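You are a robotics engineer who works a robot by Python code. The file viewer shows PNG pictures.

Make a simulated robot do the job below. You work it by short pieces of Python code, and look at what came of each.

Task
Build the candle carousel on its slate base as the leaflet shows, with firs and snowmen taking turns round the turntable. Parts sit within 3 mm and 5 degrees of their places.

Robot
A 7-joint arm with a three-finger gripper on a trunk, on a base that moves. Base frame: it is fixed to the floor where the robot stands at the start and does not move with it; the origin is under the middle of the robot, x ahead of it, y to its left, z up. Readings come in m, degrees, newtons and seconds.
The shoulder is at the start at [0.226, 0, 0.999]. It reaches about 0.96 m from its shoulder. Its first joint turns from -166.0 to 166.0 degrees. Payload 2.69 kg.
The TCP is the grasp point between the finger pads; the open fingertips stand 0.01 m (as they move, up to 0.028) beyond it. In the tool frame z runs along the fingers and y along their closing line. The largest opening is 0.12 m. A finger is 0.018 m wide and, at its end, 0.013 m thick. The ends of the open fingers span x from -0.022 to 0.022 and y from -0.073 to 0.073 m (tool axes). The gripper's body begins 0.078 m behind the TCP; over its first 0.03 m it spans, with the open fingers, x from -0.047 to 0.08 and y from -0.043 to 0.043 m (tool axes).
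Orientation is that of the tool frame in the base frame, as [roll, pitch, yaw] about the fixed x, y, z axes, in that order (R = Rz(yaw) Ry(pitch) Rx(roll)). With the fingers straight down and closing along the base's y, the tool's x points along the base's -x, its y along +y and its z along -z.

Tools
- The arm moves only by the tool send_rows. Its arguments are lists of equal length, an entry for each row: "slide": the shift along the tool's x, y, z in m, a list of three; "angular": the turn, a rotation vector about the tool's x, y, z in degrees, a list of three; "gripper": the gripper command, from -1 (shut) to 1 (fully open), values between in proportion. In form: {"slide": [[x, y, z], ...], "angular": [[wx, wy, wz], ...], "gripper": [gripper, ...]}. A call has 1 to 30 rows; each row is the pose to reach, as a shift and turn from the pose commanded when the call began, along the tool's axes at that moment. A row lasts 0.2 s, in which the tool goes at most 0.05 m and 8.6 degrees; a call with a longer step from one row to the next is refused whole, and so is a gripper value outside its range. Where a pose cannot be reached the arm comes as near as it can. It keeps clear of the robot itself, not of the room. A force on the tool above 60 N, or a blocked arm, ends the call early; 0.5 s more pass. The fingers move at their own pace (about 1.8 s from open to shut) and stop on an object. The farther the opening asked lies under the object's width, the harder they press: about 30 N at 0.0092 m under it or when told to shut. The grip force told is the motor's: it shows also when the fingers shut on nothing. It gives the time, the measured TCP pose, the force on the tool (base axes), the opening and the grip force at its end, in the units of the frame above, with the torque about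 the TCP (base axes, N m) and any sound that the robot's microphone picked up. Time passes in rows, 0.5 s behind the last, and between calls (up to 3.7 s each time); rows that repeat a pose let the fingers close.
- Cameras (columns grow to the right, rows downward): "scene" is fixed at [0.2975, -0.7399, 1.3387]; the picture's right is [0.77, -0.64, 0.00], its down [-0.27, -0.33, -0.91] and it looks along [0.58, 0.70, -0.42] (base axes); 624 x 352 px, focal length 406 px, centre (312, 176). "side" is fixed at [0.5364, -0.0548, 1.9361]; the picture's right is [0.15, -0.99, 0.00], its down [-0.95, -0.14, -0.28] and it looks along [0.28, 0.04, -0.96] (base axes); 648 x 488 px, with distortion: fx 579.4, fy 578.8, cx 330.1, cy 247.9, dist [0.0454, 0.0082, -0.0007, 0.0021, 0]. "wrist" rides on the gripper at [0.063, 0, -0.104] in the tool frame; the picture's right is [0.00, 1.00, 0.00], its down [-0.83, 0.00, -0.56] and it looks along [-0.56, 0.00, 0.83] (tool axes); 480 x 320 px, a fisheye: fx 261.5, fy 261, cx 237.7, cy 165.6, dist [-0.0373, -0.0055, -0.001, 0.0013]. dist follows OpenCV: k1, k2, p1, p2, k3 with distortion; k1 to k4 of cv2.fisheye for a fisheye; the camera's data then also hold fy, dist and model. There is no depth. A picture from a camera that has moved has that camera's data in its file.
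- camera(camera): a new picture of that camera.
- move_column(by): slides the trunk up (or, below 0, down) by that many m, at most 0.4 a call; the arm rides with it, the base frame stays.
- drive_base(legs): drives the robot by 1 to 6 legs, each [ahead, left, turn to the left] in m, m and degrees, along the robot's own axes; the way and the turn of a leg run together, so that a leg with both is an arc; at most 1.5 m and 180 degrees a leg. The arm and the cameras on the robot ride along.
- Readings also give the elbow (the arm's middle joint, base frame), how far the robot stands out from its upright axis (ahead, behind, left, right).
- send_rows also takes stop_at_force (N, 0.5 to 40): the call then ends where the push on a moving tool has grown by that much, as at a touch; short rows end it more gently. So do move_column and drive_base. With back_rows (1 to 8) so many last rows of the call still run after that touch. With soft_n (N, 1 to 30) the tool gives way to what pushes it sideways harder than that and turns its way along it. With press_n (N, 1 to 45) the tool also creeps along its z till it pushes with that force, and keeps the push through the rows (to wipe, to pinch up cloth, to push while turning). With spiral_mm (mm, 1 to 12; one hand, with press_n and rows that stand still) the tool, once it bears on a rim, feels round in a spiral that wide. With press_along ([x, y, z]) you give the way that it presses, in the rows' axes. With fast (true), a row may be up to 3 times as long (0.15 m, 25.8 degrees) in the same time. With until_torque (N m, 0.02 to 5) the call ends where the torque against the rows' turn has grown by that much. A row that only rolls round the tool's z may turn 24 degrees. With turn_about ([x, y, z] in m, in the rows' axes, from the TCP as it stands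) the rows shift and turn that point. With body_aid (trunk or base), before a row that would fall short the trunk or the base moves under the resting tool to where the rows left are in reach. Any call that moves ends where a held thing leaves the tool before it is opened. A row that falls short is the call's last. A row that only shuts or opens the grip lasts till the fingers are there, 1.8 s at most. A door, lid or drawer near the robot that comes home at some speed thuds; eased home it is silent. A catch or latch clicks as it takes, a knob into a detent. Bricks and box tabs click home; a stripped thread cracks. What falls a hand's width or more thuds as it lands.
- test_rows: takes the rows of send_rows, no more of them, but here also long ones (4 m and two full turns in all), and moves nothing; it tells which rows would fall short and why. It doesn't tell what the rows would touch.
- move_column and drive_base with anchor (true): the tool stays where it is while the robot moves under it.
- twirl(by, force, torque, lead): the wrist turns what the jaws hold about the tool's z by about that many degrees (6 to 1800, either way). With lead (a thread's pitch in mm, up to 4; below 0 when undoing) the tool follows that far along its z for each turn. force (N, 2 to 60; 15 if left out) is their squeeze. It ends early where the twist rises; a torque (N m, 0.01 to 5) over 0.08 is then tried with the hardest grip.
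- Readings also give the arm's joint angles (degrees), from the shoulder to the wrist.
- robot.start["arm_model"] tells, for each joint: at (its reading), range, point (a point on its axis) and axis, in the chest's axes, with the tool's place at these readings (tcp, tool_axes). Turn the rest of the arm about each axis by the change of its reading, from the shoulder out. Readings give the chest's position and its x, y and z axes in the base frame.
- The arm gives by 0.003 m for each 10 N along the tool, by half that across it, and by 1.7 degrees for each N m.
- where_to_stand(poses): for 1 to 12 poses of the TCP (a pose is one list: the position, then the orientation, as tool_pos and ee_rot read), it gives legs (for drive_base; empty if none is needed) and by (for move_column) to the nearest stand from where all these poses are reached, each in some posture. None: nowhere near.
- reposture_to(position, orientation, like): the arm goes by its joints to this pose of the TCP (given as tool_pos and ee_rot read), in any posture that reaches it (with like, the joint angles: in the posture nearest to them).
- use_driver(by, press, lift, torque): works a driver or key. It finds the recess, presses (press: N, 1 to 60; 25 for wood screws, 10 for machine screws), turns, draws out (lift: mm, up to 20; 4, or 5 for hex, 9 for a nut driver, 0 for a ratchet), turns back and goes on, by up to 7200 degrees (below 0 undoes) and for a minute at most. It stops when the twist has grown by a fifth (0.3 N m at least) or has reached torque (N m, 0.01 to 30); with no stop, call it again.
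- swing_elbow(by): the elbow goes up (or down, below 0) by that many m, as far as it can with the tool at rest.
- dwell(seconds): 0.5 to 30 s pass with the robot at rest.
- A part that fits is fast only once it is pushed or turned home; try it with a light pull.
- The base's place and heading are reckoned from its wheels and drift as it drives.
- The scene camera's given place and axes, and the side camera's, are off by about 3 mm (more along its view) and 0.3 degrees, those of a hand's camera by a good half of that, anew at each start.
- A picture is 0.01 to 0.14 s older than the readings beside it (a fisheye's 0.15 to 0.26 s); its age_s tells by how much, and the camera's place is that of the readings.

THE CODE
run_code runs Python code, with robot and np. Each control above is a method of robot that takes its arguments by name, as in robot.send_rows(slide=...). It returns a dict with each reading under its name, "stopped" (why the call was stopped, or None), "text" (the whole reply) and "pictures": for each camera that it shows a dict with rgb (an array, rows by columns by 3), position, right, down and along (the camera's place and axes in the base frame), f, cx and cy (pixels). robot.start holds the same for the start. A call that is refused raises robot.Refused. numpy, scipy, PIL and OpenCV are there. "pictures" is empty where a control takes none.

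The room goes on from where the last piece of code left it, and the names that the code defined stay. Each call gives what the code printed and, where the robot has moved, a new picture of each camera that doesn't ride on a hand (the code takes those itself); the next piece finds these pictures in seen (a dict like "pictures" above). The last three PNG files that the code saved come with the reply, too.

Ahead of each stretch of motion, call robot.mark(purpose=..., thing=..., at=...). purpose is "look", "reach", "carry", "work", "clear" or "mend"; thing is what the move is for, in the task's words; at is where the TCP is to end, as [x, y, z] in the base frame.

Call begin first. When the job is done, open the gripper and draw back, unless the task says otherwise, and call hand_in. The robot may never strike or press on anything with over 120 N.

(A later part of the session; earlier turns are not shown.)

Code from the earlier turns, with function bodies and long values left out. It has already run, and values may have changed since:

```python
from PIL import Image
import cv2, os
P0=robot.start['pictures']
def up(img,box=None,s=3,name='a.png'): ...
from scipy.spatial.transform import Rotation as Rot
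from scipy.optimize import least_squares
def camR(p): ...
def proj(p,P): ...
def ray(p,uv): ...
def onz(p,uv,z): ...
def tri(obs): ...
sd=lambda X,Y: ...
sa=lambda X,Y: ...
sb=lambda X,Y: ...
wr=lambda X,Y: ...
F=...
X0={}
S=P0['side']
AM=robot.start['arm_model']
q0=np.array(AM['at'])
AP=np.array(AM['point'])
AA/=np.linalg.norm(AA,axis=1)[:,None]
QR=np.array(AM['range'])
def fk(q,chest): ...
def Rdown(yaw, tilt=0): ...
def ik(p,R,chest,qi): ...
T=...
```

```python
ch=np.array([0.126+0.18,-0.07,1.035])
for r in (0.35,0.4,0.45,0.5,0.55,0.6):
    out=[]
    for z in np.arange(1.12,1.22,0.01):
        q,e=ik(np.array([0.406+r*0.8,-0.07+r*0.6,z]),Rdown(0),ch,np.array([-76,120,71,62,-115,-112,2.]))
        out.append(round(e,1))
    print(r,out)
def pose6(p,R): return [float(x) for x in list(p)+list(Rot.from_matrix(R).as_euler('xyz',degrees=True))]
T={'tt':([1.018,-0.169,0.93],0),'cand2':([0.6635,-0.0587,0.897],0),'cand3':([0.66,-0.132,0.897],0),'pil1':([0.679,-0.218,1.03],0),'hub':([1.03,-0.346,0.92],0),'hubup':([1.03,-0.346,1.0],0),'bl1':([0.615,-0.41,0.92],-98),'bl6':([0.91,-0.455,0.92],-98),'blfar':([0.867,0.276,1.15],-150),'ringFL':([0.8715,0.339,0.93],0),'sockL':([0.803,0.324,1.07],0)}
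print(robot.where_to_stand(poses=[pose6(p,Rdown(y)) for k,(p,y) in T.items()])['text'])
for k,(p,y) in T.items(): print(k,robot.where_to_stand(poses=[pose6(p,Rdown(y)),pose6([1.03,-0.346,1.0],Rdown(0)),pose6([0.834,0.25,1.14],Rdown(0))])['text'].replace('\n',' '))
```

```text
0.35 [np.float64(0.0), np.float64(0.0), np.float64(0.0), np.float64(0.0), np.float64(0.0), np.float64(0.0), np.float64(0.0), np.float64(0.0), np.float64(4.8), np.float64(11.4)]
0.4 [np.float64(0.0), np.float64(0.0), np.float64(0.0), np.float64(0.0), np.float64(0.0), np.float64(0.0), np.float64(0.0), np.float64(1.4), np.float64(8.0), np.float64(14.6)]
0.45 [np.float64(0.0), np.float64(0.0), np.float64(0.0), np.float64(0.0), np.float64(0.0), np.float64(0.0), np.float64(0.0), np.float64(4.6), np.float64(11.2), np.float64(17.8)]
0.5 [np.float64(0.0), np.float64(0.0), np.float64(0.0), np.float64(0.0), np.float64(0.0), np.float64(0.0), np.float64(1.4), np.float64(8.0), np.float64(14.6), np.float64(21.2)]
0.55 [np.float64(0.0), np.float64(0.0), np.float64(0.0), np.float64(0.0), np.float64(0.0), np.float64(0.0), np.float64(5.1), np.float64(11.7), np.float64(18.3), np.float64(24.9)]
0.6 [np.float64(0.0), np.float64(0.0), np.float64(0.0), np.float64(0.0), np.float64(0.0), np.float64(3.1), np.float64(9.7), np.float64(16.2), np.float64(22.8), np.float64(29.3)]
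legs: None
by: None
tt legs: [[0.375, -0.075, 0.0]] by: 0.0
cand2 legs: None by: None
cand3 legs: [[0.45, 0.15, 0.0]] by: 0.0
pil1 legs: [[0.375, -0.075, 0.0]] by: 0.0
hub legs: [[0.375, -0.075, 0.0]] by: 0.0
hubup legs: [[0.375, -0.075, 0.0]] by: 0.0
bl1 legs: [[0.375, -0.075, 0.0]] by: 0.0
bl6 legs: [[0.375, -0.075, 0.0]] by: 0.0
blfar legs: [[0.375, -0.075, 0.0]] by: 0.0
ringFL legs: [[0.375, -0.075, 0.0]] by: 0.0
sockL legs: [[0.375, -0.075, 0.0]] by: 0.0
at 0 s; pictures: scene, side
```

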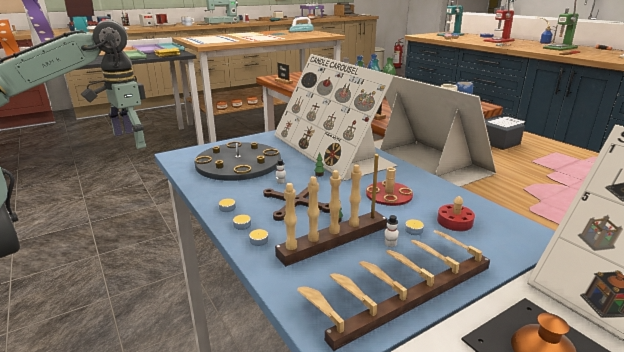

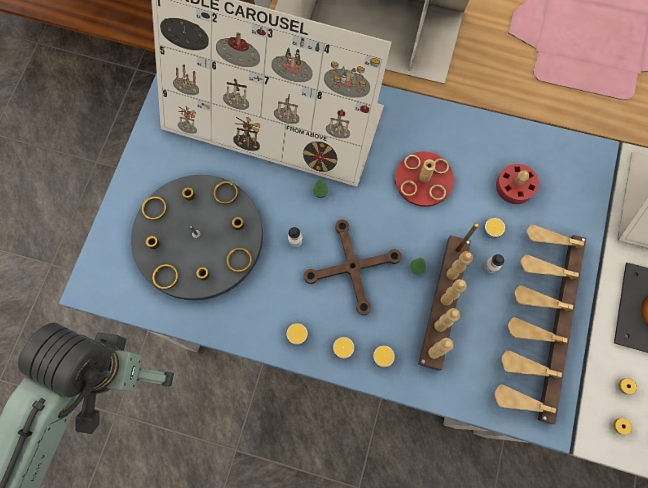

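```python
def getpose(r): return np.array(r['tool_pos'],float),Rot.from_euler('xyz',r['ee_rot'],degrees=True).as_matrix()
LAST=robot.start
def relrows(poses,p0,R0):
    sl=[(R0.T@(np.array(p)-p0)).tolist() for p,R in poses]
    an=[np.degrees(Rot.from_matrix(R0.T@R).as_rotvec()).tolist() for p,R in poses]
    return sl,an
def test(poses,g=0.0):
    p0,R0=getpose(LAST); sl,an=relrows(poses,p0,R0)
    r=robot.test_rows(slide=sl,angular=an,gripper=[g]*len(sl)); return r
for d in [(0.19,-0.07),(0.17,-0.09)]:
    off=np.array([d[0],d[1],0.036])
    for nm,seq in {'tt':[([0.9,0,1.1],0),([1.018,-0.169,1.03],0),([1.018,-0.169,0.93],0)],
      'cand':[([0.7,0.1,1.0],0),([0.676,0.029,0.897],0),([0.6635,-0.0587,0.897],0),([0.66,-0.132,0.897],0)],
      'pil':[([0.75,0.0,1.1],0),([0.679,-0.218,1.1],0),([0.679,-0.218,1.02],0)],
      'hub':[([0.9,0,1.1],0),([1.03,-0.346,1.05],0),([1.03,-0.346,0.92],0)],
      'bl':[([0.8,0,1.12],-30),([0.7,-0.3,1.1],-60),([0.615,-0.41,0.92],-98),([0.91,-0.455,0.92],-98)],
      'top':[([0.834,0.25,1.12],0),([0.834,0.25,1.16],0),([0.867,0.276,1.16],-150)]}.items():
        r=test([(np.array(p)-off,Rdown(y)) for p,y in seq]); print(d,nm,r['text'])
```

```text
(0.19, -0.07) tt every row is in reach
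(0.19, -0.07) cand would fall short: row 3, 4 (row 3: joint 4 at its end (1 is at the shoulder); short by 0.022 m and 0.0 degrees; the last pose is in reach with the trunk moved by -0.05 m; with body_aid the robot looks for a place from which the rows are in reach)
(0.19, -0.07) pil every row is in reach
(0.19, -0.07) hub every row is in reach
(0.19, -0.07) bl every row is in reach
(0.19, -0.07) top would fall short: row 2, 3 (row 2: the arm would meet the robot's body; short by 0.03 m and 0.0 degrees; another posture of the arm reaches the last pose; with body_aid the robot looks for a place from which the rows are in reach)
(0.17, -0.09) tt every row is in reach
(0.17, -0.09) cand every row is in reach
(0.17, -0.09) pil every row is in reach
(0.17, -0.09) hub would fall short: row 2 (row 2: the arm is stretched; short by 0.01 m and 0.0 degrees; another posture of the arm reaches the last pose; with body_aid the robot looks for a place from which the rows are in reach)
(0.17, -0.09) bl every row is in reach
(0.17, -0.09) top would fall short: row 2, 3 (row 2: the arm would meet the robot's body; short by 0.016 m and 0.0 degrees; another posture of the arm reaches the last pose; with body_aid the robot looks for a place from which the rows are in reach)
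at 0 s; pictures: scene, side
```

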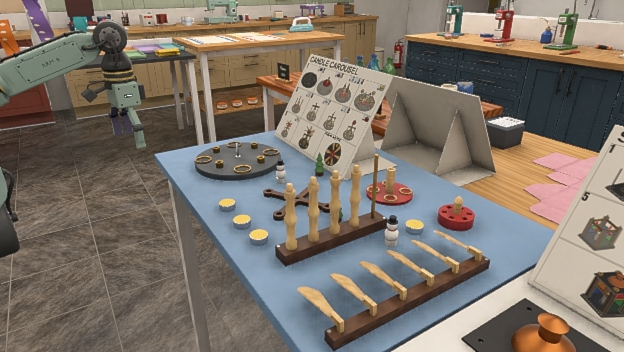

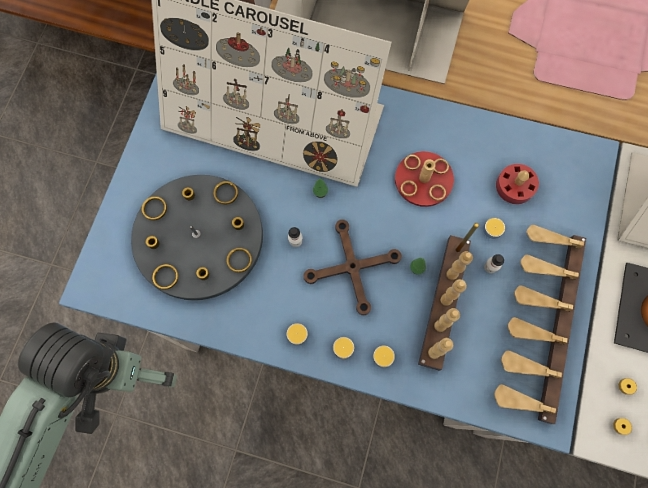

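```python
import re,time
t0=time.time()
for az in (50,37,20,0,-20):
    for r in (0.35,0.45,0.55):
        x=0.226+r*np.cos(np.radians(az));y=r*np.sin(np.radians(az))
        zs=[1.04,1.08,1.10,1.12,1.14,1.16,1.18,1.20]
        res=test([(np.array([x,y,z]),Rdown(0)) for z in zs])
        print(az,r,res['text'][:150])
print(time.time()-t0, res.keys())
```

```text
50 0.35 would fall short: row 3, 4, 5, 6, 7, 8 (row 3: the arm would meet the robot's body; short by 0.016 m and 0.0 degrees; no clear posture reaches the las
50 0.45 would fall short: row 3, 4, 5, 6, 7, 8 (row 3: the arm would meet the robot's body; short by 0.019 m and 0.0 degrees; no clear posture reaches the las
50 0.55 would fall short: row 3, 4, 5, 6, 7, 8 (row 3: the arm would meet the robot's body; short by 0.023 m and 0.0 degrees; no clear posture reaches the las
37 0.35 would fall short: row 3, 4, 5, 6, 7, 8 (row 3: the arm would meet the robot's body; short by 0.009 m and 0.0 degrees; no clear posture reaches the las
37 0.45 would fall short: row 3, 4, 5, 6, 7, 8 (row 3: the arm would meet the robot's body; short by 0.016 m and 0.0 degrees; no clear posture reaches the las
37 0.55 would fall short: row 4, 5, 6, 7, 8 (row 4: the arm would meet the robot's body; short by 0.011 m and 0.0 degrees; no clear posture reaches the last p
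20 0.35 would fall short: row 4, 5, 6, 7, 8 (row 4: the arm would meet the robot's body; short by 0.016 m and 0.0 degrees; no clear posture reaches the last p
20 0.45 would fall short: row 5, 6, 7, 8 (row 5: the arm would meet the robot's body; short by 0.011 m and 0.0 degrees; no clear posture reaches the last pose
20 0.55 would fall short: row 6, 7, 8 (row 6: joint 2, 6 at its end (1 is at the shoulder); short by 0.022 m and 0.0 degrees; no clear posture reaches the las
0 0.35 would fall short: row 7, 8 (row 7: joint 2, 6 at its end (1 is at the shoulder); short by 0.022 m and 0.0 degrees; no clear posture reaches the last p
0 0.45 would fall short: row 6, 7, 8 (row 6: joint 2, 6 at its end (1 is at the shoulder); short by 0.011 m and 0.0 degrees; no clear posture reaches the las
0 0.55 would fall short: row 6, 7, 8 (row 6: joint 2, 6 at its end (1 is at the shoulder); short by 0.022 m and 0.0 degrees; no clear posture reaches the las
-20 0.35 would fall short: row 7, 8 (row 7: joint 2, 6 at its end (1 is at the shoulder); short by 0.022 m and 0.0 degrees; no clear posture reaches the last p
-20 0.45 would fall short: row 6, 7, 8 (row 6: joint 2, 6 at its end (1 is at the shoulder); short by 0.012 m and 0.0 degrees; no clear posture reaches the las
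-20 0.55 would fall short: row 6, 7, 8 (row 6: joint 2, 6 at its end (1 is at the shoulder); short by 0.022 m and 0.0 degrees; no clear posture reaches the las
7.516021728515625 dict_keys(['stopped', 'text', 'would fall short', 'pictures'])
at 0 s; pictures: scene, side
```

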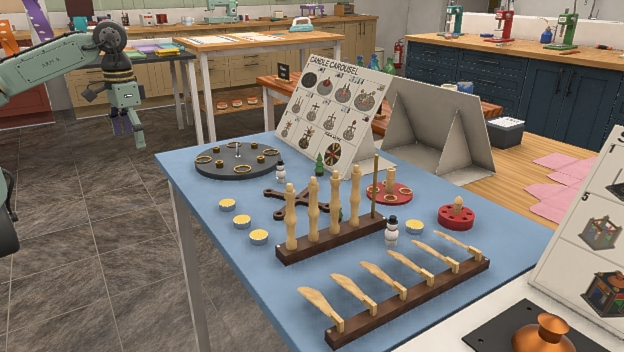

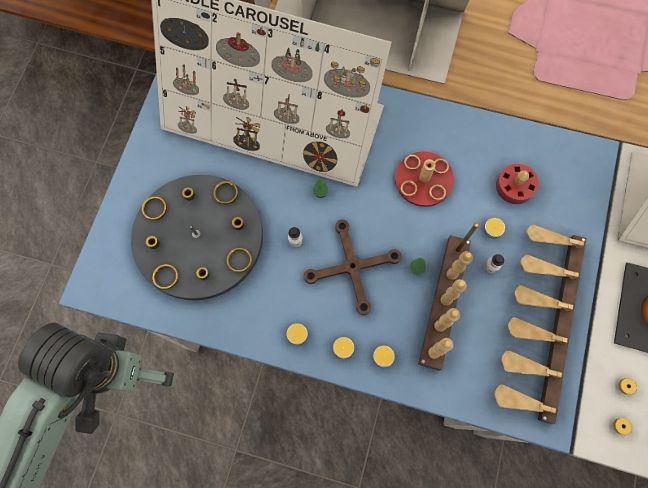

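```python
def show(r):
    global LAST
    LAST=r
    print('t',r['clock'],'stop',r['stopped'],'p',r['tool_pos'],'rot',r['ee_rot'],'F',r['contact_force'],'M',r['moment'],'gap',r['finger_gap'],'gf',r['grip_force'],'q',r['joint angles'],'chest z',r['chest position'][2])
    ex=[l for l in r['text'].split('\n') if not re.match(r'(clock|tool_pos|ee_rot|contact_force|moment|finger_gap|grip_force|joint angles|elbow|trunk travel|robot x|stands out|chest )',l)]
    if ex: print('   ',' | '.join(ex))
    return r
robot.mark(purpose='reach',thing='turntable',at=[1.018,-0.169,0.94])
r=show(robot.move_column(by=0.036))
r=show(robot.drive_base(legs=[[0.152,-0.181,25.0]]))
print(r['text'])
PICS={}
def snap(name,cam='wrist'):
    r=robot.camera(camera=cam); p=r['pictures'][cam]; p['tool']=getpose(LAST); p['gap']=LAST['finger_gap']; PICS[name]=p
    return p
p=snap('w1'); print({a:b for a,b in p.items() if a!='rgb'})
up(p['rgb'],None,3,'a.png')
```

```text
t 1.0 stop None p [0.5581, 0.2751, 1.0357] rot [-180.0, 0.0, 180.0] F [0.5, 0.4, 0.3] M [-0.01, -0.01, 0.03] gap 0.1201 gf 0.1 q [-94.6, 104.2, 64.5, 105.7, -111.8, -109.6, -18.1] chest z 1.0352
t 3.1 stop None p [0.572, 0.345, 1.0356] rot [-180.0, 0.0, -154.3] F [-0.7, 0.1, -0.9] M [0.02, -0.03, 0.01] gap 0.1201 gf 0.2 q [-94.6, 104.3, 64.4, 105.6, -111.8, -109.7, -18.1] chest z 1.0348
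clock: 3.1
tool_pos: [0.572, 0.345, 1.0356]
ee_rot: [-180.0, 0.0, -154.3]
contact_force: [-0.7, 0.1, -0.9]
moment: [0.02, -0.03, 0.01]
finger_gap: 0.1201
grip_force: 0.2
joint angles: [-94.6, 104.3, 64.4, 105.6, -111.8, -109.7, -18.1]
elbow: [0.2453, 0.2675, 1.1373]
trunk travel left (down, up): [-0.611, 0.002]
robot x, y, heading: [0.1882, -0.141, 25.6]
stands out: [0.605, 0.306, 0.415, 0.306]
chest position: [0.2985, -0.0869, 1.0348]
chest axes: [[0.9024, 0.4309, 0.0002], [-0.4309, 0.9024, -0.0001], [-0.0003, 0.0, 1.0]]
{'position': array([0.5132, 0.3176, 1.1394]), 'right': array([-0.4348,  0.9005, -0.    ]), 'down': array([0.7478, 0.3611, 0.5571]), 'along': array([ 0.5017,  0.2422, -0.8305]), 'f': 261.5, 'cx': 237.7, 'cy': 165.6, 'fy': 261.0, 'dist': array([-0.0373, -0.0055, -0.001 ,  0.0013]), 'model': 'fisheye', 'age_s': 0.205, 'tool': (array([0.572 , 0.345 , 1.0356]), array([[-0.9011, -0.4337,  0.    ],
       [-0.4337,  0.9011, -0.    ],
       [ 0.    , -0.    , -1.    ]])), 'gap': 0.1201}
at 3 s; pictures: scene, side, a.png
```

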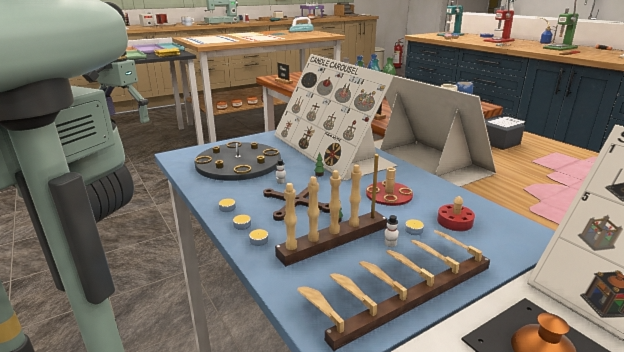

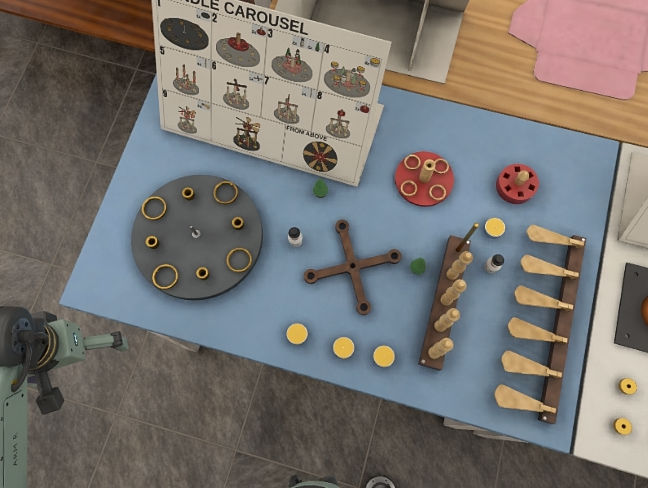

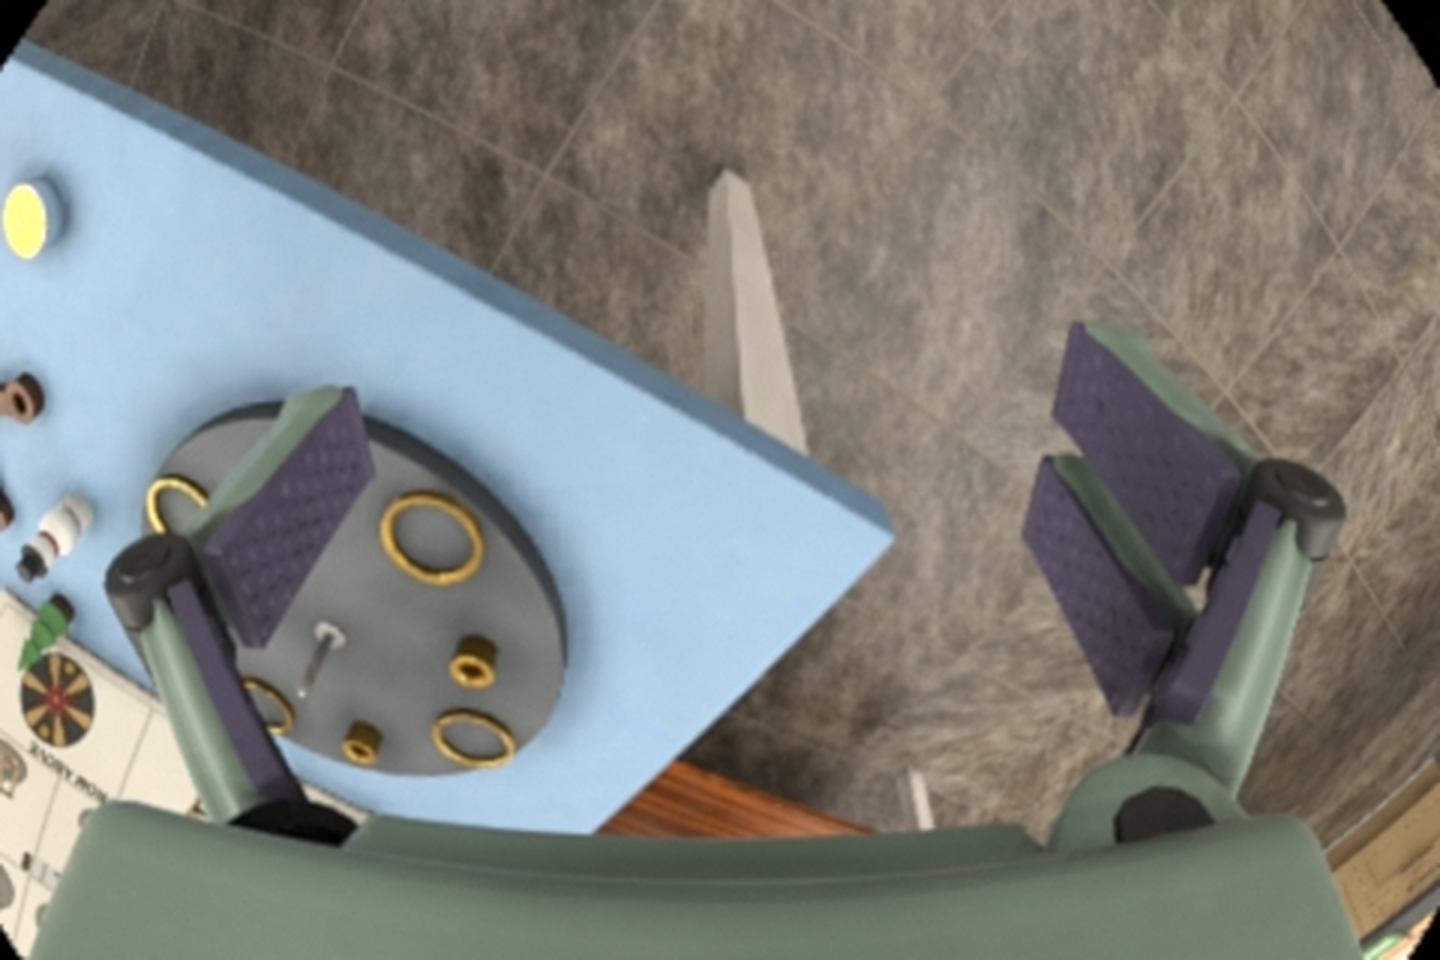

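```python
from scipy.interpolate import PchipInterpolator
CMD=list(getpose(LAST)); GRIP=1.0; LOG=[]
def g_of(gap): return float(np.clip(gap/0.06-1,-1,1))
def yaw_of(R): return np.degrees(np.arctan2(-R[1,0],-R[0,0]))
YAW=yaw_of(CMD[1]); TILT=0.0
def plan(wps,v=0.04,w=7.5,nmin=2):
    # wps: list of (pos,yaw[,tilt]); smooth path from the commanded pose
    K=[np.r_[CMD[0],YAW,TILT]]+[np.r_[a[0],a[1],a[2] if len(a)>2 else 0.0] for a in wps]; K=np.array(K)
    def cost(D): return np.maximum(np.linalg.norm(D[:,:3],axis=1)/v,np.linalg.norm(D[:,3:],axis=1)/w)
    s=np.r_[0,np.cumsum(cost(np.diff(K,axis=0))+1e-6)]
    f=PchipInterpolator(s,K,axis=0) if len(K)>2 else (lambda t:K[0]+np.outer(t/s[-1],K[1]-K[0]))
    D=f(np.linspace(0,s[-1],600)); c=np.r_[0,np.cumsum(cost(np.diff(D,axis=0))+1e-9)]
    L=c[-1]; n=max(nmin,int(np.ceil(L+1.5)))
    sp=np.minimum(1,np.minimum(np.arange(1,n+1),np.arange(n,0,-1))/2.5)
    while L/sp.sum()>1.0: 
        n+=1; sp=np.minimum(1,np.minimum(np.arange(1,n+1),np.arange(n,0,-1))/2.5)
    u=np.cumsum(sp)/sp.sum()*L
    return np.array([np.interp(u,c,D[:,j]) for j in range(5)]).T
def send(K,gr,dry=False,**kw):
    global CMD,YAW,TILT,GRIP
    poses=[(k[:3],Rdown(k[3],k[4])) for k in K]
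    sl,an=relrows(poses,*CMD)
    if dry: return robot.test_rows(slide=sl,angular=an,gripper=[float(x) for x in gr])['text']
    r=robot.send_rows(slide=sl,angular=an,gripper=[float(x) for x in gr],**kw); show(r)
    CMD=[np.array(K[-1][:3]),poses[-1][1]]; YAW=K[-1][3]; TILT=K[-1][4]; GRIP=gr[-1]
    pm,Rm=getpose(r)
    print('    meas-cmd mm',np.round((pm-CMD[0])*1000,1),'deg',np.round(np.degrees(Rot.from_matrix(Rm@CMD[1].T).as_rotvec()),2))
    LOG.append((CMD[0].copy(),CMD[1].copy(),r))
    return r
def go(wps,gap=None,dry=False,v=0.04,w=7.5,nmin=2,**kw):
    K=plan(wps,v,w,nmin); g=GRIP if gap is None else g_of(gap)
    assert len(K)<=30,len(K)
    return send(K,[g]*len(K),dry,**kw)
def snap(name,cam='wrist'):
    r=robot.camera(camera=cam); p=r['pictures'][cam]; p['tool']=getpose(LAST); p['cmd']=(CMD[0].copy(),CMD[1].copy()); p['gap']=LAST['finger_gap']; PICS[name]=p
    if cam=='wrist':
        for nm in('tool','cmd'):
            t,R=p[nm]; print('   cam in',nm,np.round(R.T@(p['position']-t)*1000,1),np.round(Rot.from_matrix(R.T@camR(p)).as_euler('xyz',degrees=True),2),end='')
        print()
    return p
print(go([([0.74,0.25,1.01],5)],dry=True))
r=go([([0.74,0.25,1.01],5)])
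p=snap('w2'); up(p['rgb'],None,3,'a.png')
```

```text
every row is in reach
t 5.0 stop None p [0.739, 0.2518, 1.011] rot [-180.0, -0.3, -175.0] F [-0.7, 0.4, 0.4] M [0.01, -0.01, 0.04] gap 0.1201 gf 0.1 q [-70.0, 109.2, 73.1, 102.7, -112.9, -101.5, -17.2] chest z 1.0351
    joints allow a turn about the tool's z of: [190.0, -70.0]
    meas-cmd mm [-1.   1.8  1. ] deg [-0.03  0.3   0.  ]
   cam in tool [  64.4   -1.1 -104.7] [-33.74   0.15  89.86]   cam in cmd [  64.7    0.7 -106. ] [-33.44   0.15  89.86]
at 5 s; pictures: scene, side, a.png
```

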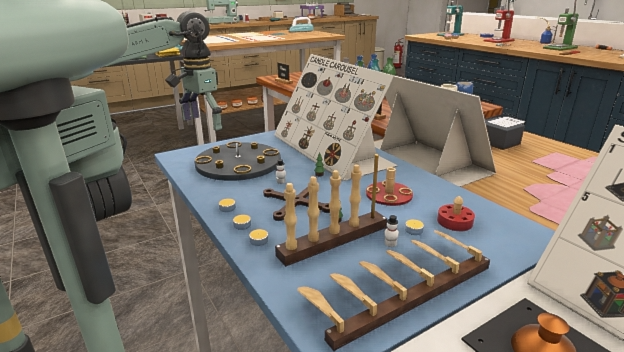

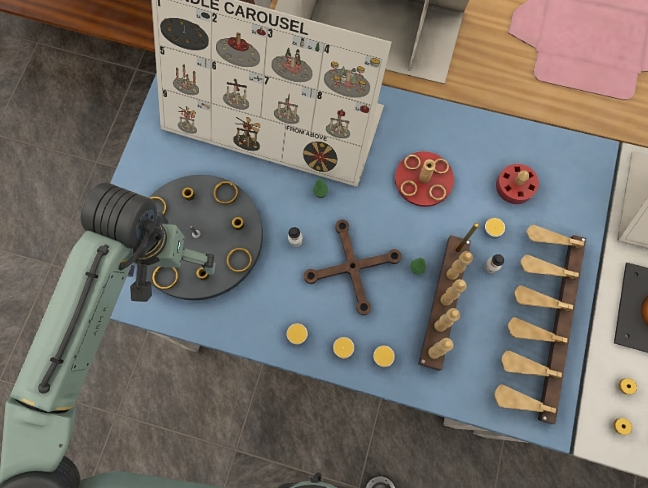

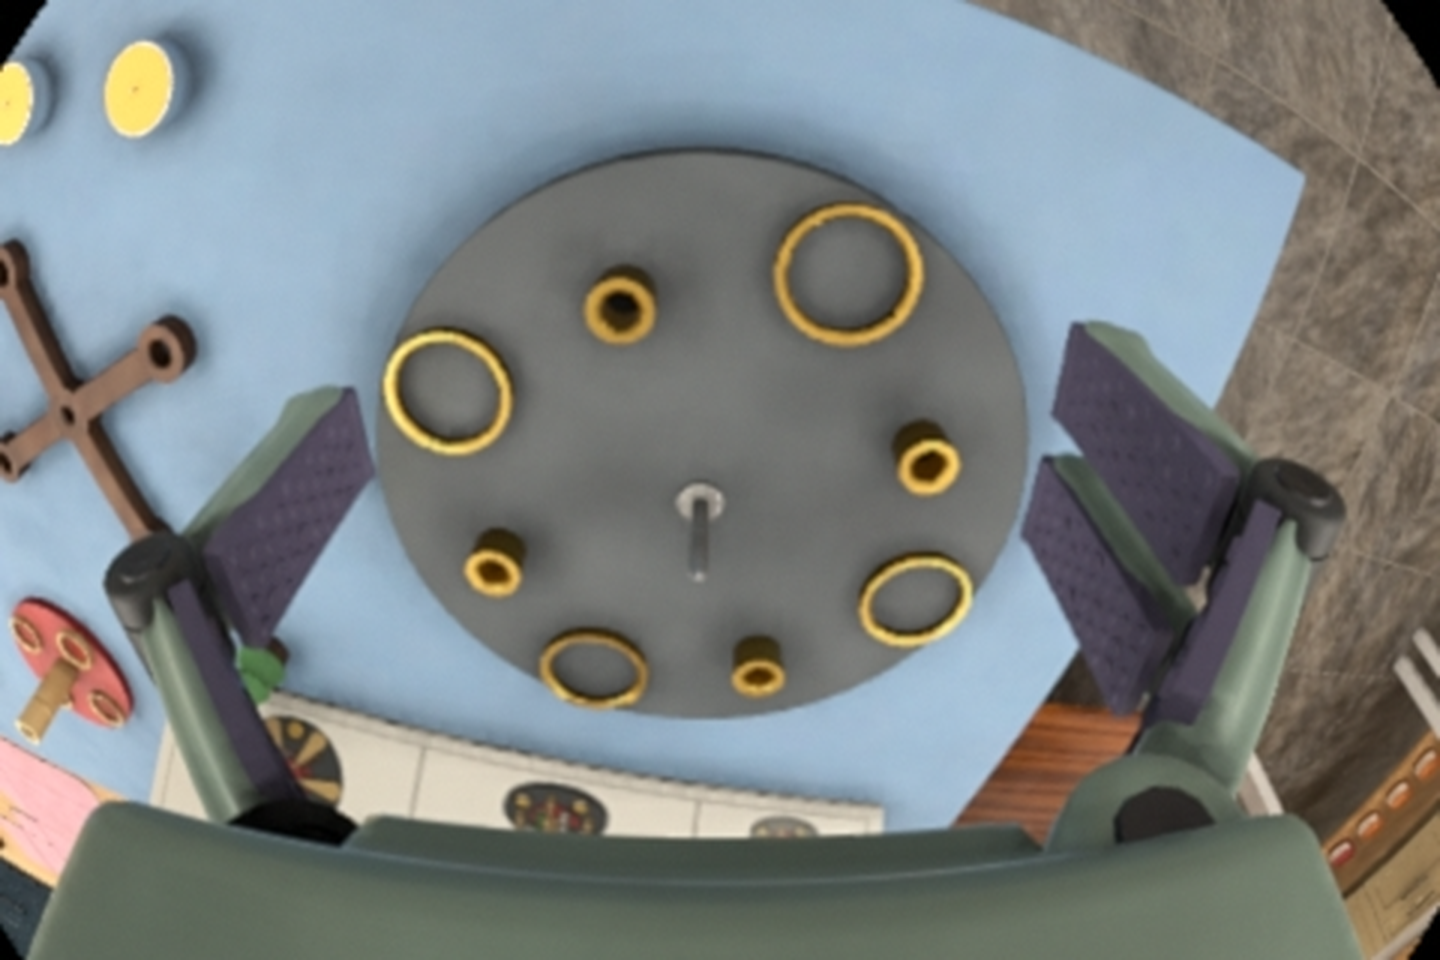

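```python
r=go([([0.87,0.10,1.02],0)],gap=0.075)
p=snap('w3'); up(p['rgb'],None,3,'a.png')
r=go([([0.985,-0.135,1.02],-8)],gap=0.05)
p=snap('w4'); up(p['rgb'],None,3,'b.png')
```

```text
t 6.8 stop None p [0.8682, 0.0985, 1.0203] rot [-179.9, -0.2, -179.6] F [-0.3, 0.2, -0.1] M [-0.05, -0.01, -0.01] gap 0.0755 gf 0.0 q [-42.4, 113.8, 78.9, 93.1, -114.8, -98.9, -29.7] chest z 1.0343
    joints allow a turn about the tool's z of: [200.0, -140.0]
    meas-cmd mm [-1.8 -1.5  0.3] deg [-0.1  0.2  0.4]
   cam in tool [  63.9    0.5 -105.2] [-33.92   0.07  89.96]   cam in cmd [  65.3   -1.3 -105.7] [-33.72  -0.03  89.56]
t 9.1 stop None p [0.9848, -0.136, 1.0211] rot [-179.8, 0.0, 172.1] F [0.7, 0.3, -0.5] M [0.03, -0.02, 0.04] gap 0.0495 gf 0.1 q [-1.3, 114.2, 89.5, 65.9, -112.3, -100.0, -33.2] chest z 1.0324
    joints allow a turn about the tool's z of: [200.0, -140.0]
    meas-cmd mm [-0.2 -1.   1.1] deg [-0.2   0.03  0.1 ]
   cam in tool [  62.9    0.1 -104. ] [-33.79  -0.07  89.84]   cam in cmd [  62.9   -0.7 -105.1] [-33.79  -0.27  89.74]
at 9 s; pictures: scene, side, a.png, b.png
```

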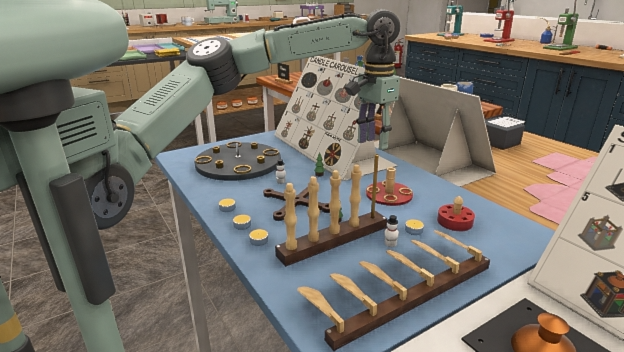

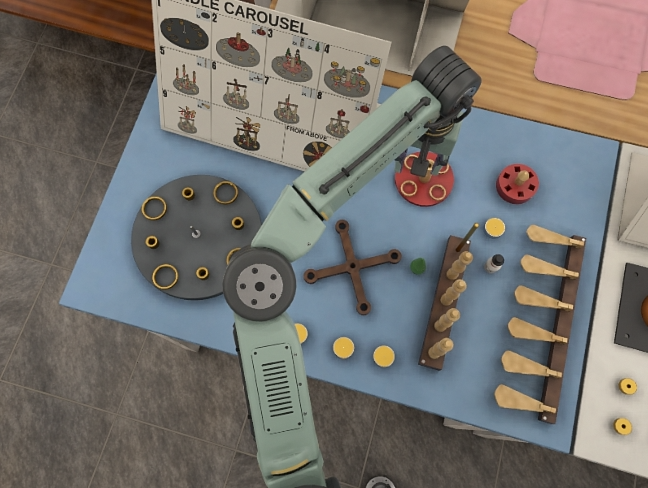

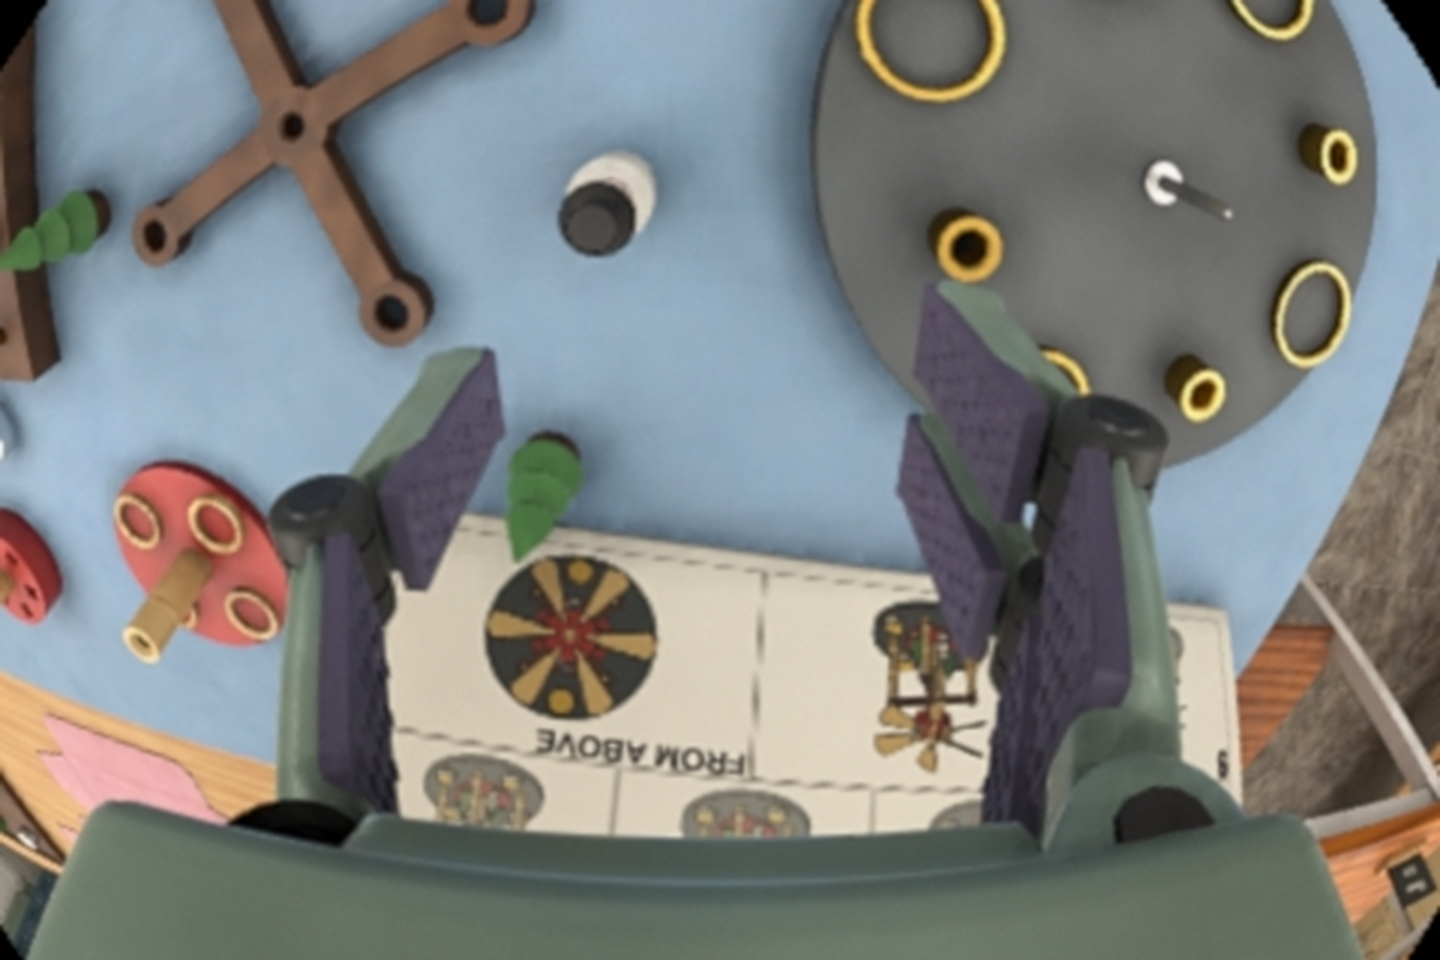

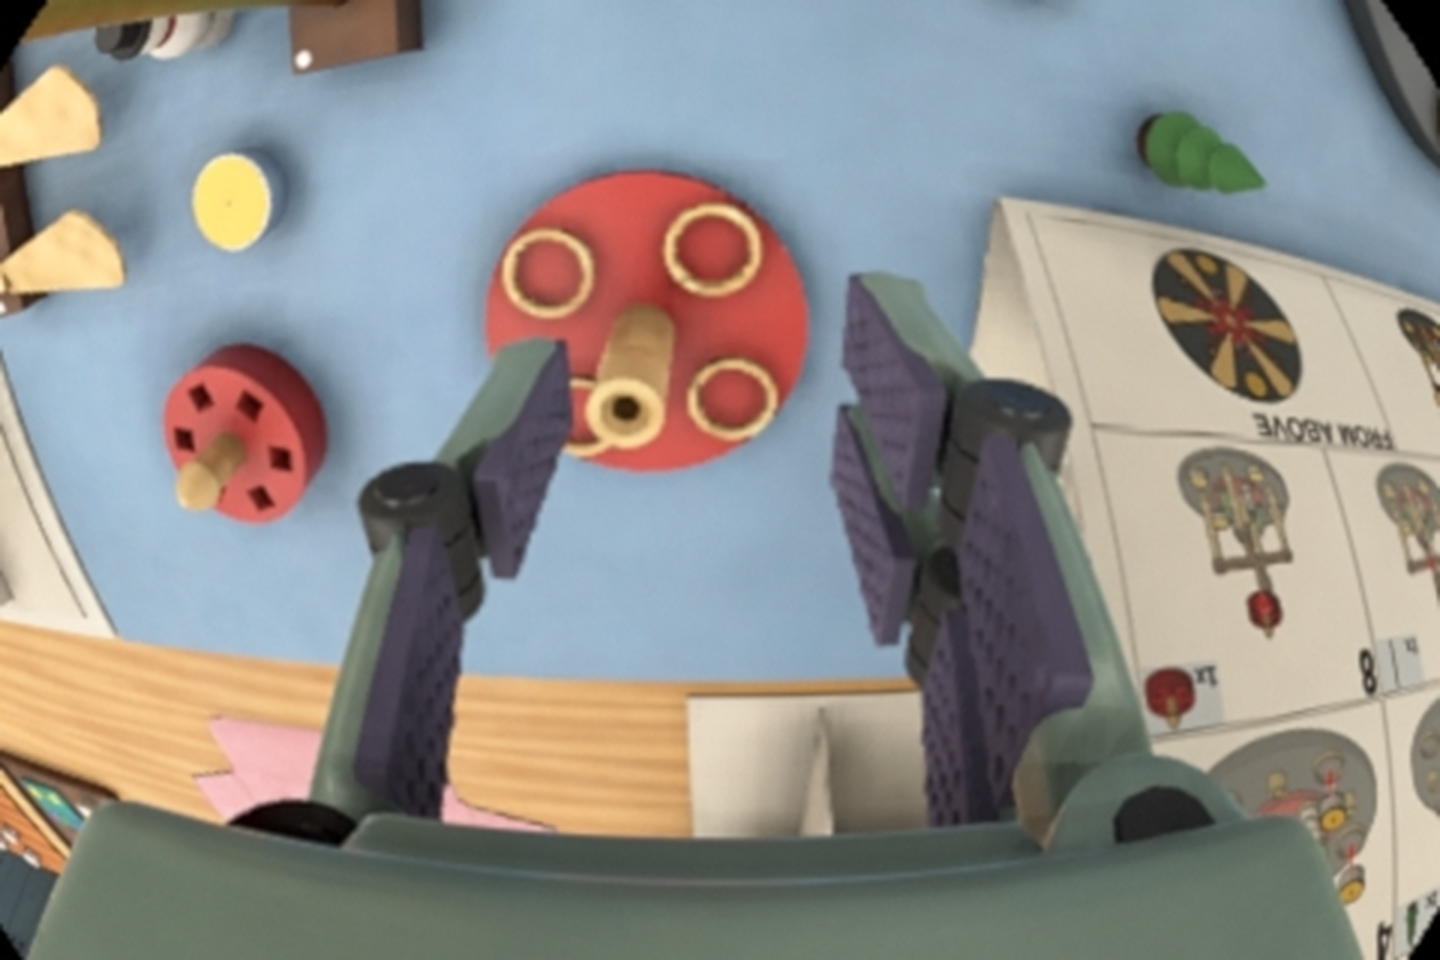

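```python
PICS['side']=P0['side'];PICS['scene']=P0['scene']
OBS=[]
for k,(a,b,c) in F.items(): OBS+= [('side',k,a),('scene',k,b)]
OBS+=[('side','crossF',sd(696,288)),('side','tt_r4',sd(906,96))]
W={'w1':dict(ringNL=(431,538),sockL=(471,667),ringFL=(474,738),sockF=(359,748),pinbase=(329,635),pintop=(302,693),cand1=(25,221),crossL=(21,400)),
'w2':dict(ringNL=(848,275),ringNR=(448,391),ringFR=(594,670),ringFL=(916,600),sockN=(620,310),sockL=(929,465),sockF=(758,678),sockR=(493,571),pinbase=(700,502),pintop=(698,577),cand1=(138,89),crossL=(160,352),crossC=(68,414),tt_top=(29,733)),
'w3':dict(ringNR=(930,32),sockR=(969,248),sockL=(1337,157),sockF=(1202,396),ringFL=(1312,315),pinbase=(1163,183),pintop=(1229,213),crossC=(292,126),crossF=(391,313),crossR=(154,236),snow1=(593,224),fir1=(517,563),tt_top=(142,644),tt_r1=(215,524),tt_r2=(137,521),tt_r4=(251,614)),
'w4':dict(tt_top=(625,412),tt_r1=(713,249),tt_r2=(548,273),tt_r4=(732,399),cand4=(231,202),scr2=(303,60),fir1=(1266,183),hubh1=(201,397),hubh3=(250,403),hubh2=(184,439))}
for n,d in W.items():
    for k,v in d.items(): OBS.append((n,k,wr(*v)))
X0['crossF']=np.array([0.89,-0.02,0.879]);X0['tt_r4']=np.array([1.047,-0.14,0.88])
def withpose(p,pos,R):
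    q=dict(p); q['position']=pos; q['right'],q['down'],q['along']=R.T; return q
RV=lambda v:Rot.from_rotvec(np.radians(v)).as_matrix()
MNT_t=np.array([0.064,0,-0.1043]); MNT_R=Rot.from_euler('xyz',[-33.8,0.03,89.88],degrees=True).as_matrix()
def basepose(p,src):
    if src=='cam': return p['position'],camR(p)
    t,R=p.get(src,p['tool']); return t+R@MNT_t,R@MNT_R
def BA(OBS,src='cam',sp=0.5,sr=0.1):
    names=sorted({o[1] for o in OBS}); cams=sorted({o[0] for o in OBS}); ni={n:i for i,n in enumerate(names)}
    nP=len(names)*3
    G={c:(np.array([ni[o[1]] for o in OBS if o[0]==c]),np.array([o[2] for o in OBS if o[0]==c])) for c in cams}
    def unpack(x):
        X=x[:nP].reshape(-1,3)/1000; he=x[nP:nP+6]; pl=x[nP+6:nP+9]; D=x[nP+9:].reshape(-1,6); C={}
        for c,d in zip(cams,D):
            p=PICS[c]
            if p.get('model')=='fisheye':
                t,R=basepose(p,src); t=t+R@he[:3]/1000+d[:3]/1000; R=RV(d[3:])@R@RV(he[3:])
            else:
                Z=RV([0,0,pl[2]]); c0=np.array([0.3,-0.1,0]); t=Z@(p['position']+d[:3]/1000-c0)+c0+np.r_[pl[:2],0]/1000; R=Z@RV(d[3:])@camR(p)
            C[c]=withpose(p,t,R)
        return X,he,pl,D,C
    def f(x):
        X,he,pl,D,C=unpack(x); r=[]
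        for c in cams: r.append(((proj(C[c],X[G[c][0]])-G[c][1])/0.35).ravel())
        r.append(he/[1.8,1.8,1.8,.2,.2,.2]); r.append(pl/[20,20,2])
        for c,d in zip(cams,D): r.append(d/([sp]*3+[sr]*3 if PICS[c].get('model')=='fisheye' else [3.5]*3+[.3]*3))
        return np.concatenate(r)
    x0=np.r_[np.concatenate([X0[n] for n in names])*1000,np.zeros(9+6*len(cams))]
    s=least_squares(f,x0,loss='soft_l1',f_scale=1.5)
    X,he,pl,D,C=unpack(s.x)
    return dict(X=dict(zip(names,X)),he=he,pl=pl,D=dict(zip(cams,D)),C=C,cost=s.cost)
for src in ('cam','cmd','tool'):
    B=BA(OBS,src); print(src,B['cost'],B['he'],B['pl'])
    for c,d in B['D'].items(): print('   ',c,np.round(d,2))
    print('   ',B['X']['pinbase'],B['X']['tt_top'])
B=BA(OBS,'cam')
for k,v in B['X'].items(): print(k,v,[ (o[0],np.round(proj(B['C'][o[0]],v)[0]-o[2],1).tolist()) for o in OBS if o[1]==k and np.abs(proj(B['C'][o[0]],v)[0]-o[2]).max()>0.7])
```

```text
cam 43.59711937646196 [-0.3969  1.2305  0.0639 -0.1244 -0.066  -0.2162] [0.5737 0.6048 0.0971]
    scene [-0.06 -2.82 -4.72  0.01  0.07 -0.05]
    side [ 0.08  2.84  1.56 -0.06  0.13 -0.02]
    w1 [-0.05  0.35  0.32  0.04 -0.08  0.06]
    w2 [ 0.22 -0.25 -0.09 -0.07 -0.04 -0.  ]
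    w3 [-0.19 -0.51 -0.56 -0.02  0.08  0.01]
    w4 [ 0.02  0.37  0.3   0.04  0.01 -0.04]
    [0.835  0.2535 0.8809] [ 1.0217 -0.1672  0.9298]
cmd 48.78453434492193 [-0.8435  1.821  -0.8358 -0.0805 -0.0244 -0.2536] [ 3.3153  4.1744 -0.0359]
    scene [ 0.25 -1.06 -5.67  0.02  0.1  -0.05]
    side [-0.15  1.19 -1.95 -0.04  0.18 -0.01]
    w1 [ 0.19  0.18  0.06  0.08 -0.1   0.02]
    w2 [ 0.    0.32  0.08  0.05  0.05 -0.07]
    w3 [-0.6  -0.99 -0.42 -0.09  0.11  0.13]
    w4 [ 0.3   0.13  0.39 -0.05 -0.04 -0.02]
    [0.8362 0.2531 0.8818] [ 1.0209 -0.1662  0.9306]
tool 42.16910643929456 [-0.0907  1.8045  0.0796 -0.129  -0.0793 -0.0919] [ 1.197   2.7302 -0.0207]
    scene [-0.05 -2.42 -4.89  0.01  0.09 -0.05]
    side [ 0.09  2.53  0.73 -0.06  0.15 -0.02]
    w1 [-0.1   0.47  0.22  0.06 -0.05  0.06]
    w2 [ 0.13 -0.74 -0.24 -0.08  0.01 -0.01]
    w3 [-0.04 -0.13 -0.03  0.01  0.01 -0.03]
    w4 [ 0.02  0.27  0.11  0.    0.01 -0.01]
    [0.8355 0.2538 0.8811] [ 1.0212 -0.1668  0.9299]
cand1 [0.6767 0.0318 0.8747] []
cand2 [ 0.6642 -0.0565  0.875 ] []
cand3 [ 0.6603 -0.1306  0.875 ] []
cand4 [ 0.9362 -0.3105  0.8761] []
crossC [ 0.8201 -0.0514  0.8713] []
crossF [ 0.8954 -0.0197  0.8725] []
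crossL [0.7886 0.0243 0.8705] []
crossN [ 0.7446 -0.0825  0.8705] []
crossR [ 0.8511 -0.1275  0.8719] [('scene', [0.9, -0.2])]
fir1 [0.9634 0.0332 0.9284] [('side', [-1.0, -0.3])]
hubh1 [ 1.0079 -0.3521  0.8844] []
hubh2 [ 1.0246 -0.3723  0.8844] []
hubh3 [ 1.0164 -0.3284  0.8835] [('side', [-0.6, 0.7])]
hubtop [ 1.0335 -0.3455  0.9237] []
pil1 [ 0.6802 -0.2169  1.0156] []
pil2 [ 0.7293 -0.2232  1.0162] []
pil3 [ 0.7783 -0.2296  1.0168] []
pil4 [ 0.8272 -0.2363  1.0172] []
pinbase [0.835  0.2535 0.8809] []
pintop [0.8348 0.2536 0.9231] [('scene', [-0.1, -0.9])]
ringFL [0.874  0.3447 0.8818] []
ringFR [0.9264 0.2147 0.882 ] []
ringNL [0.7444 0.2923 0.8824] []
ringNR [0.7969 0.1625 0.8812] []
scr1 [ 0.6608 -0.2002  0.8823] []
scr2 [ 0.8955 -0.2609  0.8839] []
scr3 [ 0.5972 -0.4179  0.8786] []
scr4 [ 0.9344 -0.4747  0.8798] []
shaft [ 0.8769 -0.2432  1.029 ] []
shaftb [ 0.8772 -0.2441  0.8838] []
snow1 [0.8548 0.065  0.9216] []
snow2 [ 0.8599 -0.31    0.9216] []
sockF [0.9112 0.2838 0.8934] []
sockL [0.8046 0.3296 0.8924] []
sockN [0.7594 0.223  0.8927] []
sockR [0.8655 0.1774 0.8929] []
tt_r1 [ 0.9933 -0.1388  0.8723] []
tt_r2 [ 0.9931 -0.1956  0.8723] []
tt_r3 [ 1.0506 -0.1963  0.8721] []
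tt_r4 [ 1.0502 -0.1394  0.8724] []
tt_top [ 1.0217 -0.1672  0.9298] []
at 9 s; pictures: none, as the robot has not moved
```

```python
HE=B['he'].copy(); CAM=dict(B['C']); XB=dict(B['X'])
def wcam(p):
    t,R=p['position'],camR(p); return withpose(p,t+R@HE[:3]/1000,R@RV(HE[3:]))
def rect(p,c,half,z=None,ppm=12,ax=None,grid=5):
    # orthographic view on a plane through c; default: up = +x, left = +y
    c=np.array(c,float); 
    if z is not None: c=np.r_[c[:2],z]
    hx,hy=(half,half) if np.isscalar(half) else half
    e1,e2=(np.array([0,-1.,0]),np.array([-1.,0,0])) if ax is None else ax
    nx,ny=int(2*hx*ppm),int(2*hy*ppm); a=(np.arange(nx)+.5)/ppm-hx; b=(np.arange(ny)+.5)/ppm-hy
    A,Bq=np.meshgrid(a,b); P=c+(A[...,None]*e1+Bq[...,None]*e2)/1000
    uv=proj(p,P.reshape(-1,3)).reshape(ny,nx,2).astype(np.float32)
    im=cv2.remap(p['rgb'],uv[...,0],uv[...,1],cv2.INTER_CUBIC)
    if grid:
        for gx in np.arange(-(hx//grid)*grid,hx,grid):
            for gy in np.arange(-(hy//grid)*grid,hy,grid):
                cv2.circle(im,(int((gx+hx)*ppm),int((gy+hy)*ppm)),3 if gx==0 and gy==0 else 1,(255,0,0) if gx==0 or gy==0 else (0,255,255),-1)
    return im
def tile(ims,name,ncol=3):
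    h=max(i.shape[0] for i in ims);w=max(i.shape[1] for i in ims); nr=(len(ims)+ncol-1)//ncol
    o=np.full((nr*(h+4),min(ncol,len(ims))*(w+4),3),255,np.uint8)
    for k,i in enumerate(ims): o[(k//ncol)*(h+4):(k//ncol)*(h+4)+i.shape[0],(k%ncol)*(w+4):(k%ncol)*(w+4)+i.shape[1]]=i
    Image.fromarray(o).save(name)
def vax(p,c):
    d=np.array(c)[:2]-p['position'][:2]; d/=np.linalg.norm(d); return (np.array([d[1],-d[0],0]),np.array([0,0,-1.]))
tile([rect(CAM['w2'],XB['sockN'],20),rect(CAM['w3'],XB['sockR'],20),rect(CAM['w2'],XB['ringNL'],30,ppm=8),rect(CAM['w4'],XB['tt_top'],20),rect(CAM['w4'],XB['tt_r1'],20),rect(CAM['w4'],XB['cand4'],30,ppm=8)],'a.png')
def sideview(cam,c,half,ppm=8): return rect(CAM[cam] if isinstance(cam,str) else cam,c,half,ppm=ppm,ax=vax(CAM[cam] if isinstance(cam,str) else cam,c))
tile([sideview('w1',np.r_[XB['pinbase'][:2],0.9],(20,45)),sideview('scene',np.r_[XB['pinbase'][:2],0.9],(20,45)),sideview('scene',np.r_[XB['tt_top'][:2],0.9],(20,55)),sideview('scene',np.r_[XB['snow2'][:2],0.9],(20,55)),sideview('scene',np.r_[XB['fir1'][:2],0.9],(20,55)),sideview('w4',np.r_[XB['fir1'][:2],0.9],(20,55)),sideview('w1',np.r_[XB['snow1'][:2],0.9],(20,55))],'b.png',7)
# fingertips in the tool frame
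def tcam(p):
    c=wcam(p); t,R=p['tool']; return withpose(p,R.T@(c['position']-t),R.T@camR(c))
for n,gap,pts in [('w2',.1201,[(353,388),(373,473),(1076,323),(1052,414),(1046,457),(1022,535)]),('w3',.0755,[(492,349),(504,433),(929,284),(916,374),(911,415),(897,490)]),('w4',.0495,[(565,341),(572,418),(851,274),(843,365),(841,405),(833,481)])]:
    c=tcam(PICS[n]); print(n,c['position'])
    for i,uv in enumerate(pts):
        d=ray(c,wr(*uv))[0]; y=gap/2*(-1 if i<2 else 1); x=[.009,-.009,.022,.004,-.004,-.022][i]
        print('  ',np.round((c['position']+d*(y-c['position'][1])/d[1])*1000,1),np.round((c['position']+d*(x-c['position'][0])/d[0])*1000,1))
```

```text
w2 [ 0.0633 -0.0015 -0.1053]
   [ 13.3 -60.    1.1] [  9.  -65.   10.1]
   [ -3.1 -60.    1.1] [ -9.  -65.2  10.5]
   [21.6 60.  11. ] [22.  59.4  9.8]
   [ 2.8 60.  12.9] [ 4.  58.9 10.6]
   [-5.3 60.  11.2] [-4.  58.9  9. ]
   [-24.4  60.   12.7] [-22.   58.4   9.5]
w3 [ 0.0628  0.0001 -0.1058]
   [ 12.5 -37.8  13.7] [  9.  -40.4  22. ]
   [ -4.1 -37.8  13.9] [ -9.  -40.5  22.7]
   [21.2 37.8 23.6] [22.  37.  21.2]
   [ 2.8 37.8 25. ] [ 4.  37.  22.3]
   [-5.8 37.8 24.6] [-4.  36.8 21.2]
   [-24.5  37.8  26.7] [-22.   36.7  22.9]
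w4 [ 0.0618 -0.0003 -0.1046]
   [ 14.  -24.8  11.8] [  9.  -27.3  24.1]
   [ -0.3 -24.8  12. ] [ -9.  -28.2  28.3]
   [18.6 24.8 35. ] [22.  22.8 23.9]
   [-0.7 24.8 35.8] [ 4.  22.9 25.2]
   [-8.7 24.8 34. ] [-4.  23.1 24.7]
   [-27.2  24.8  34.7] [-22.   23.3  26.5]
at 9 s; pictures: a.png
```

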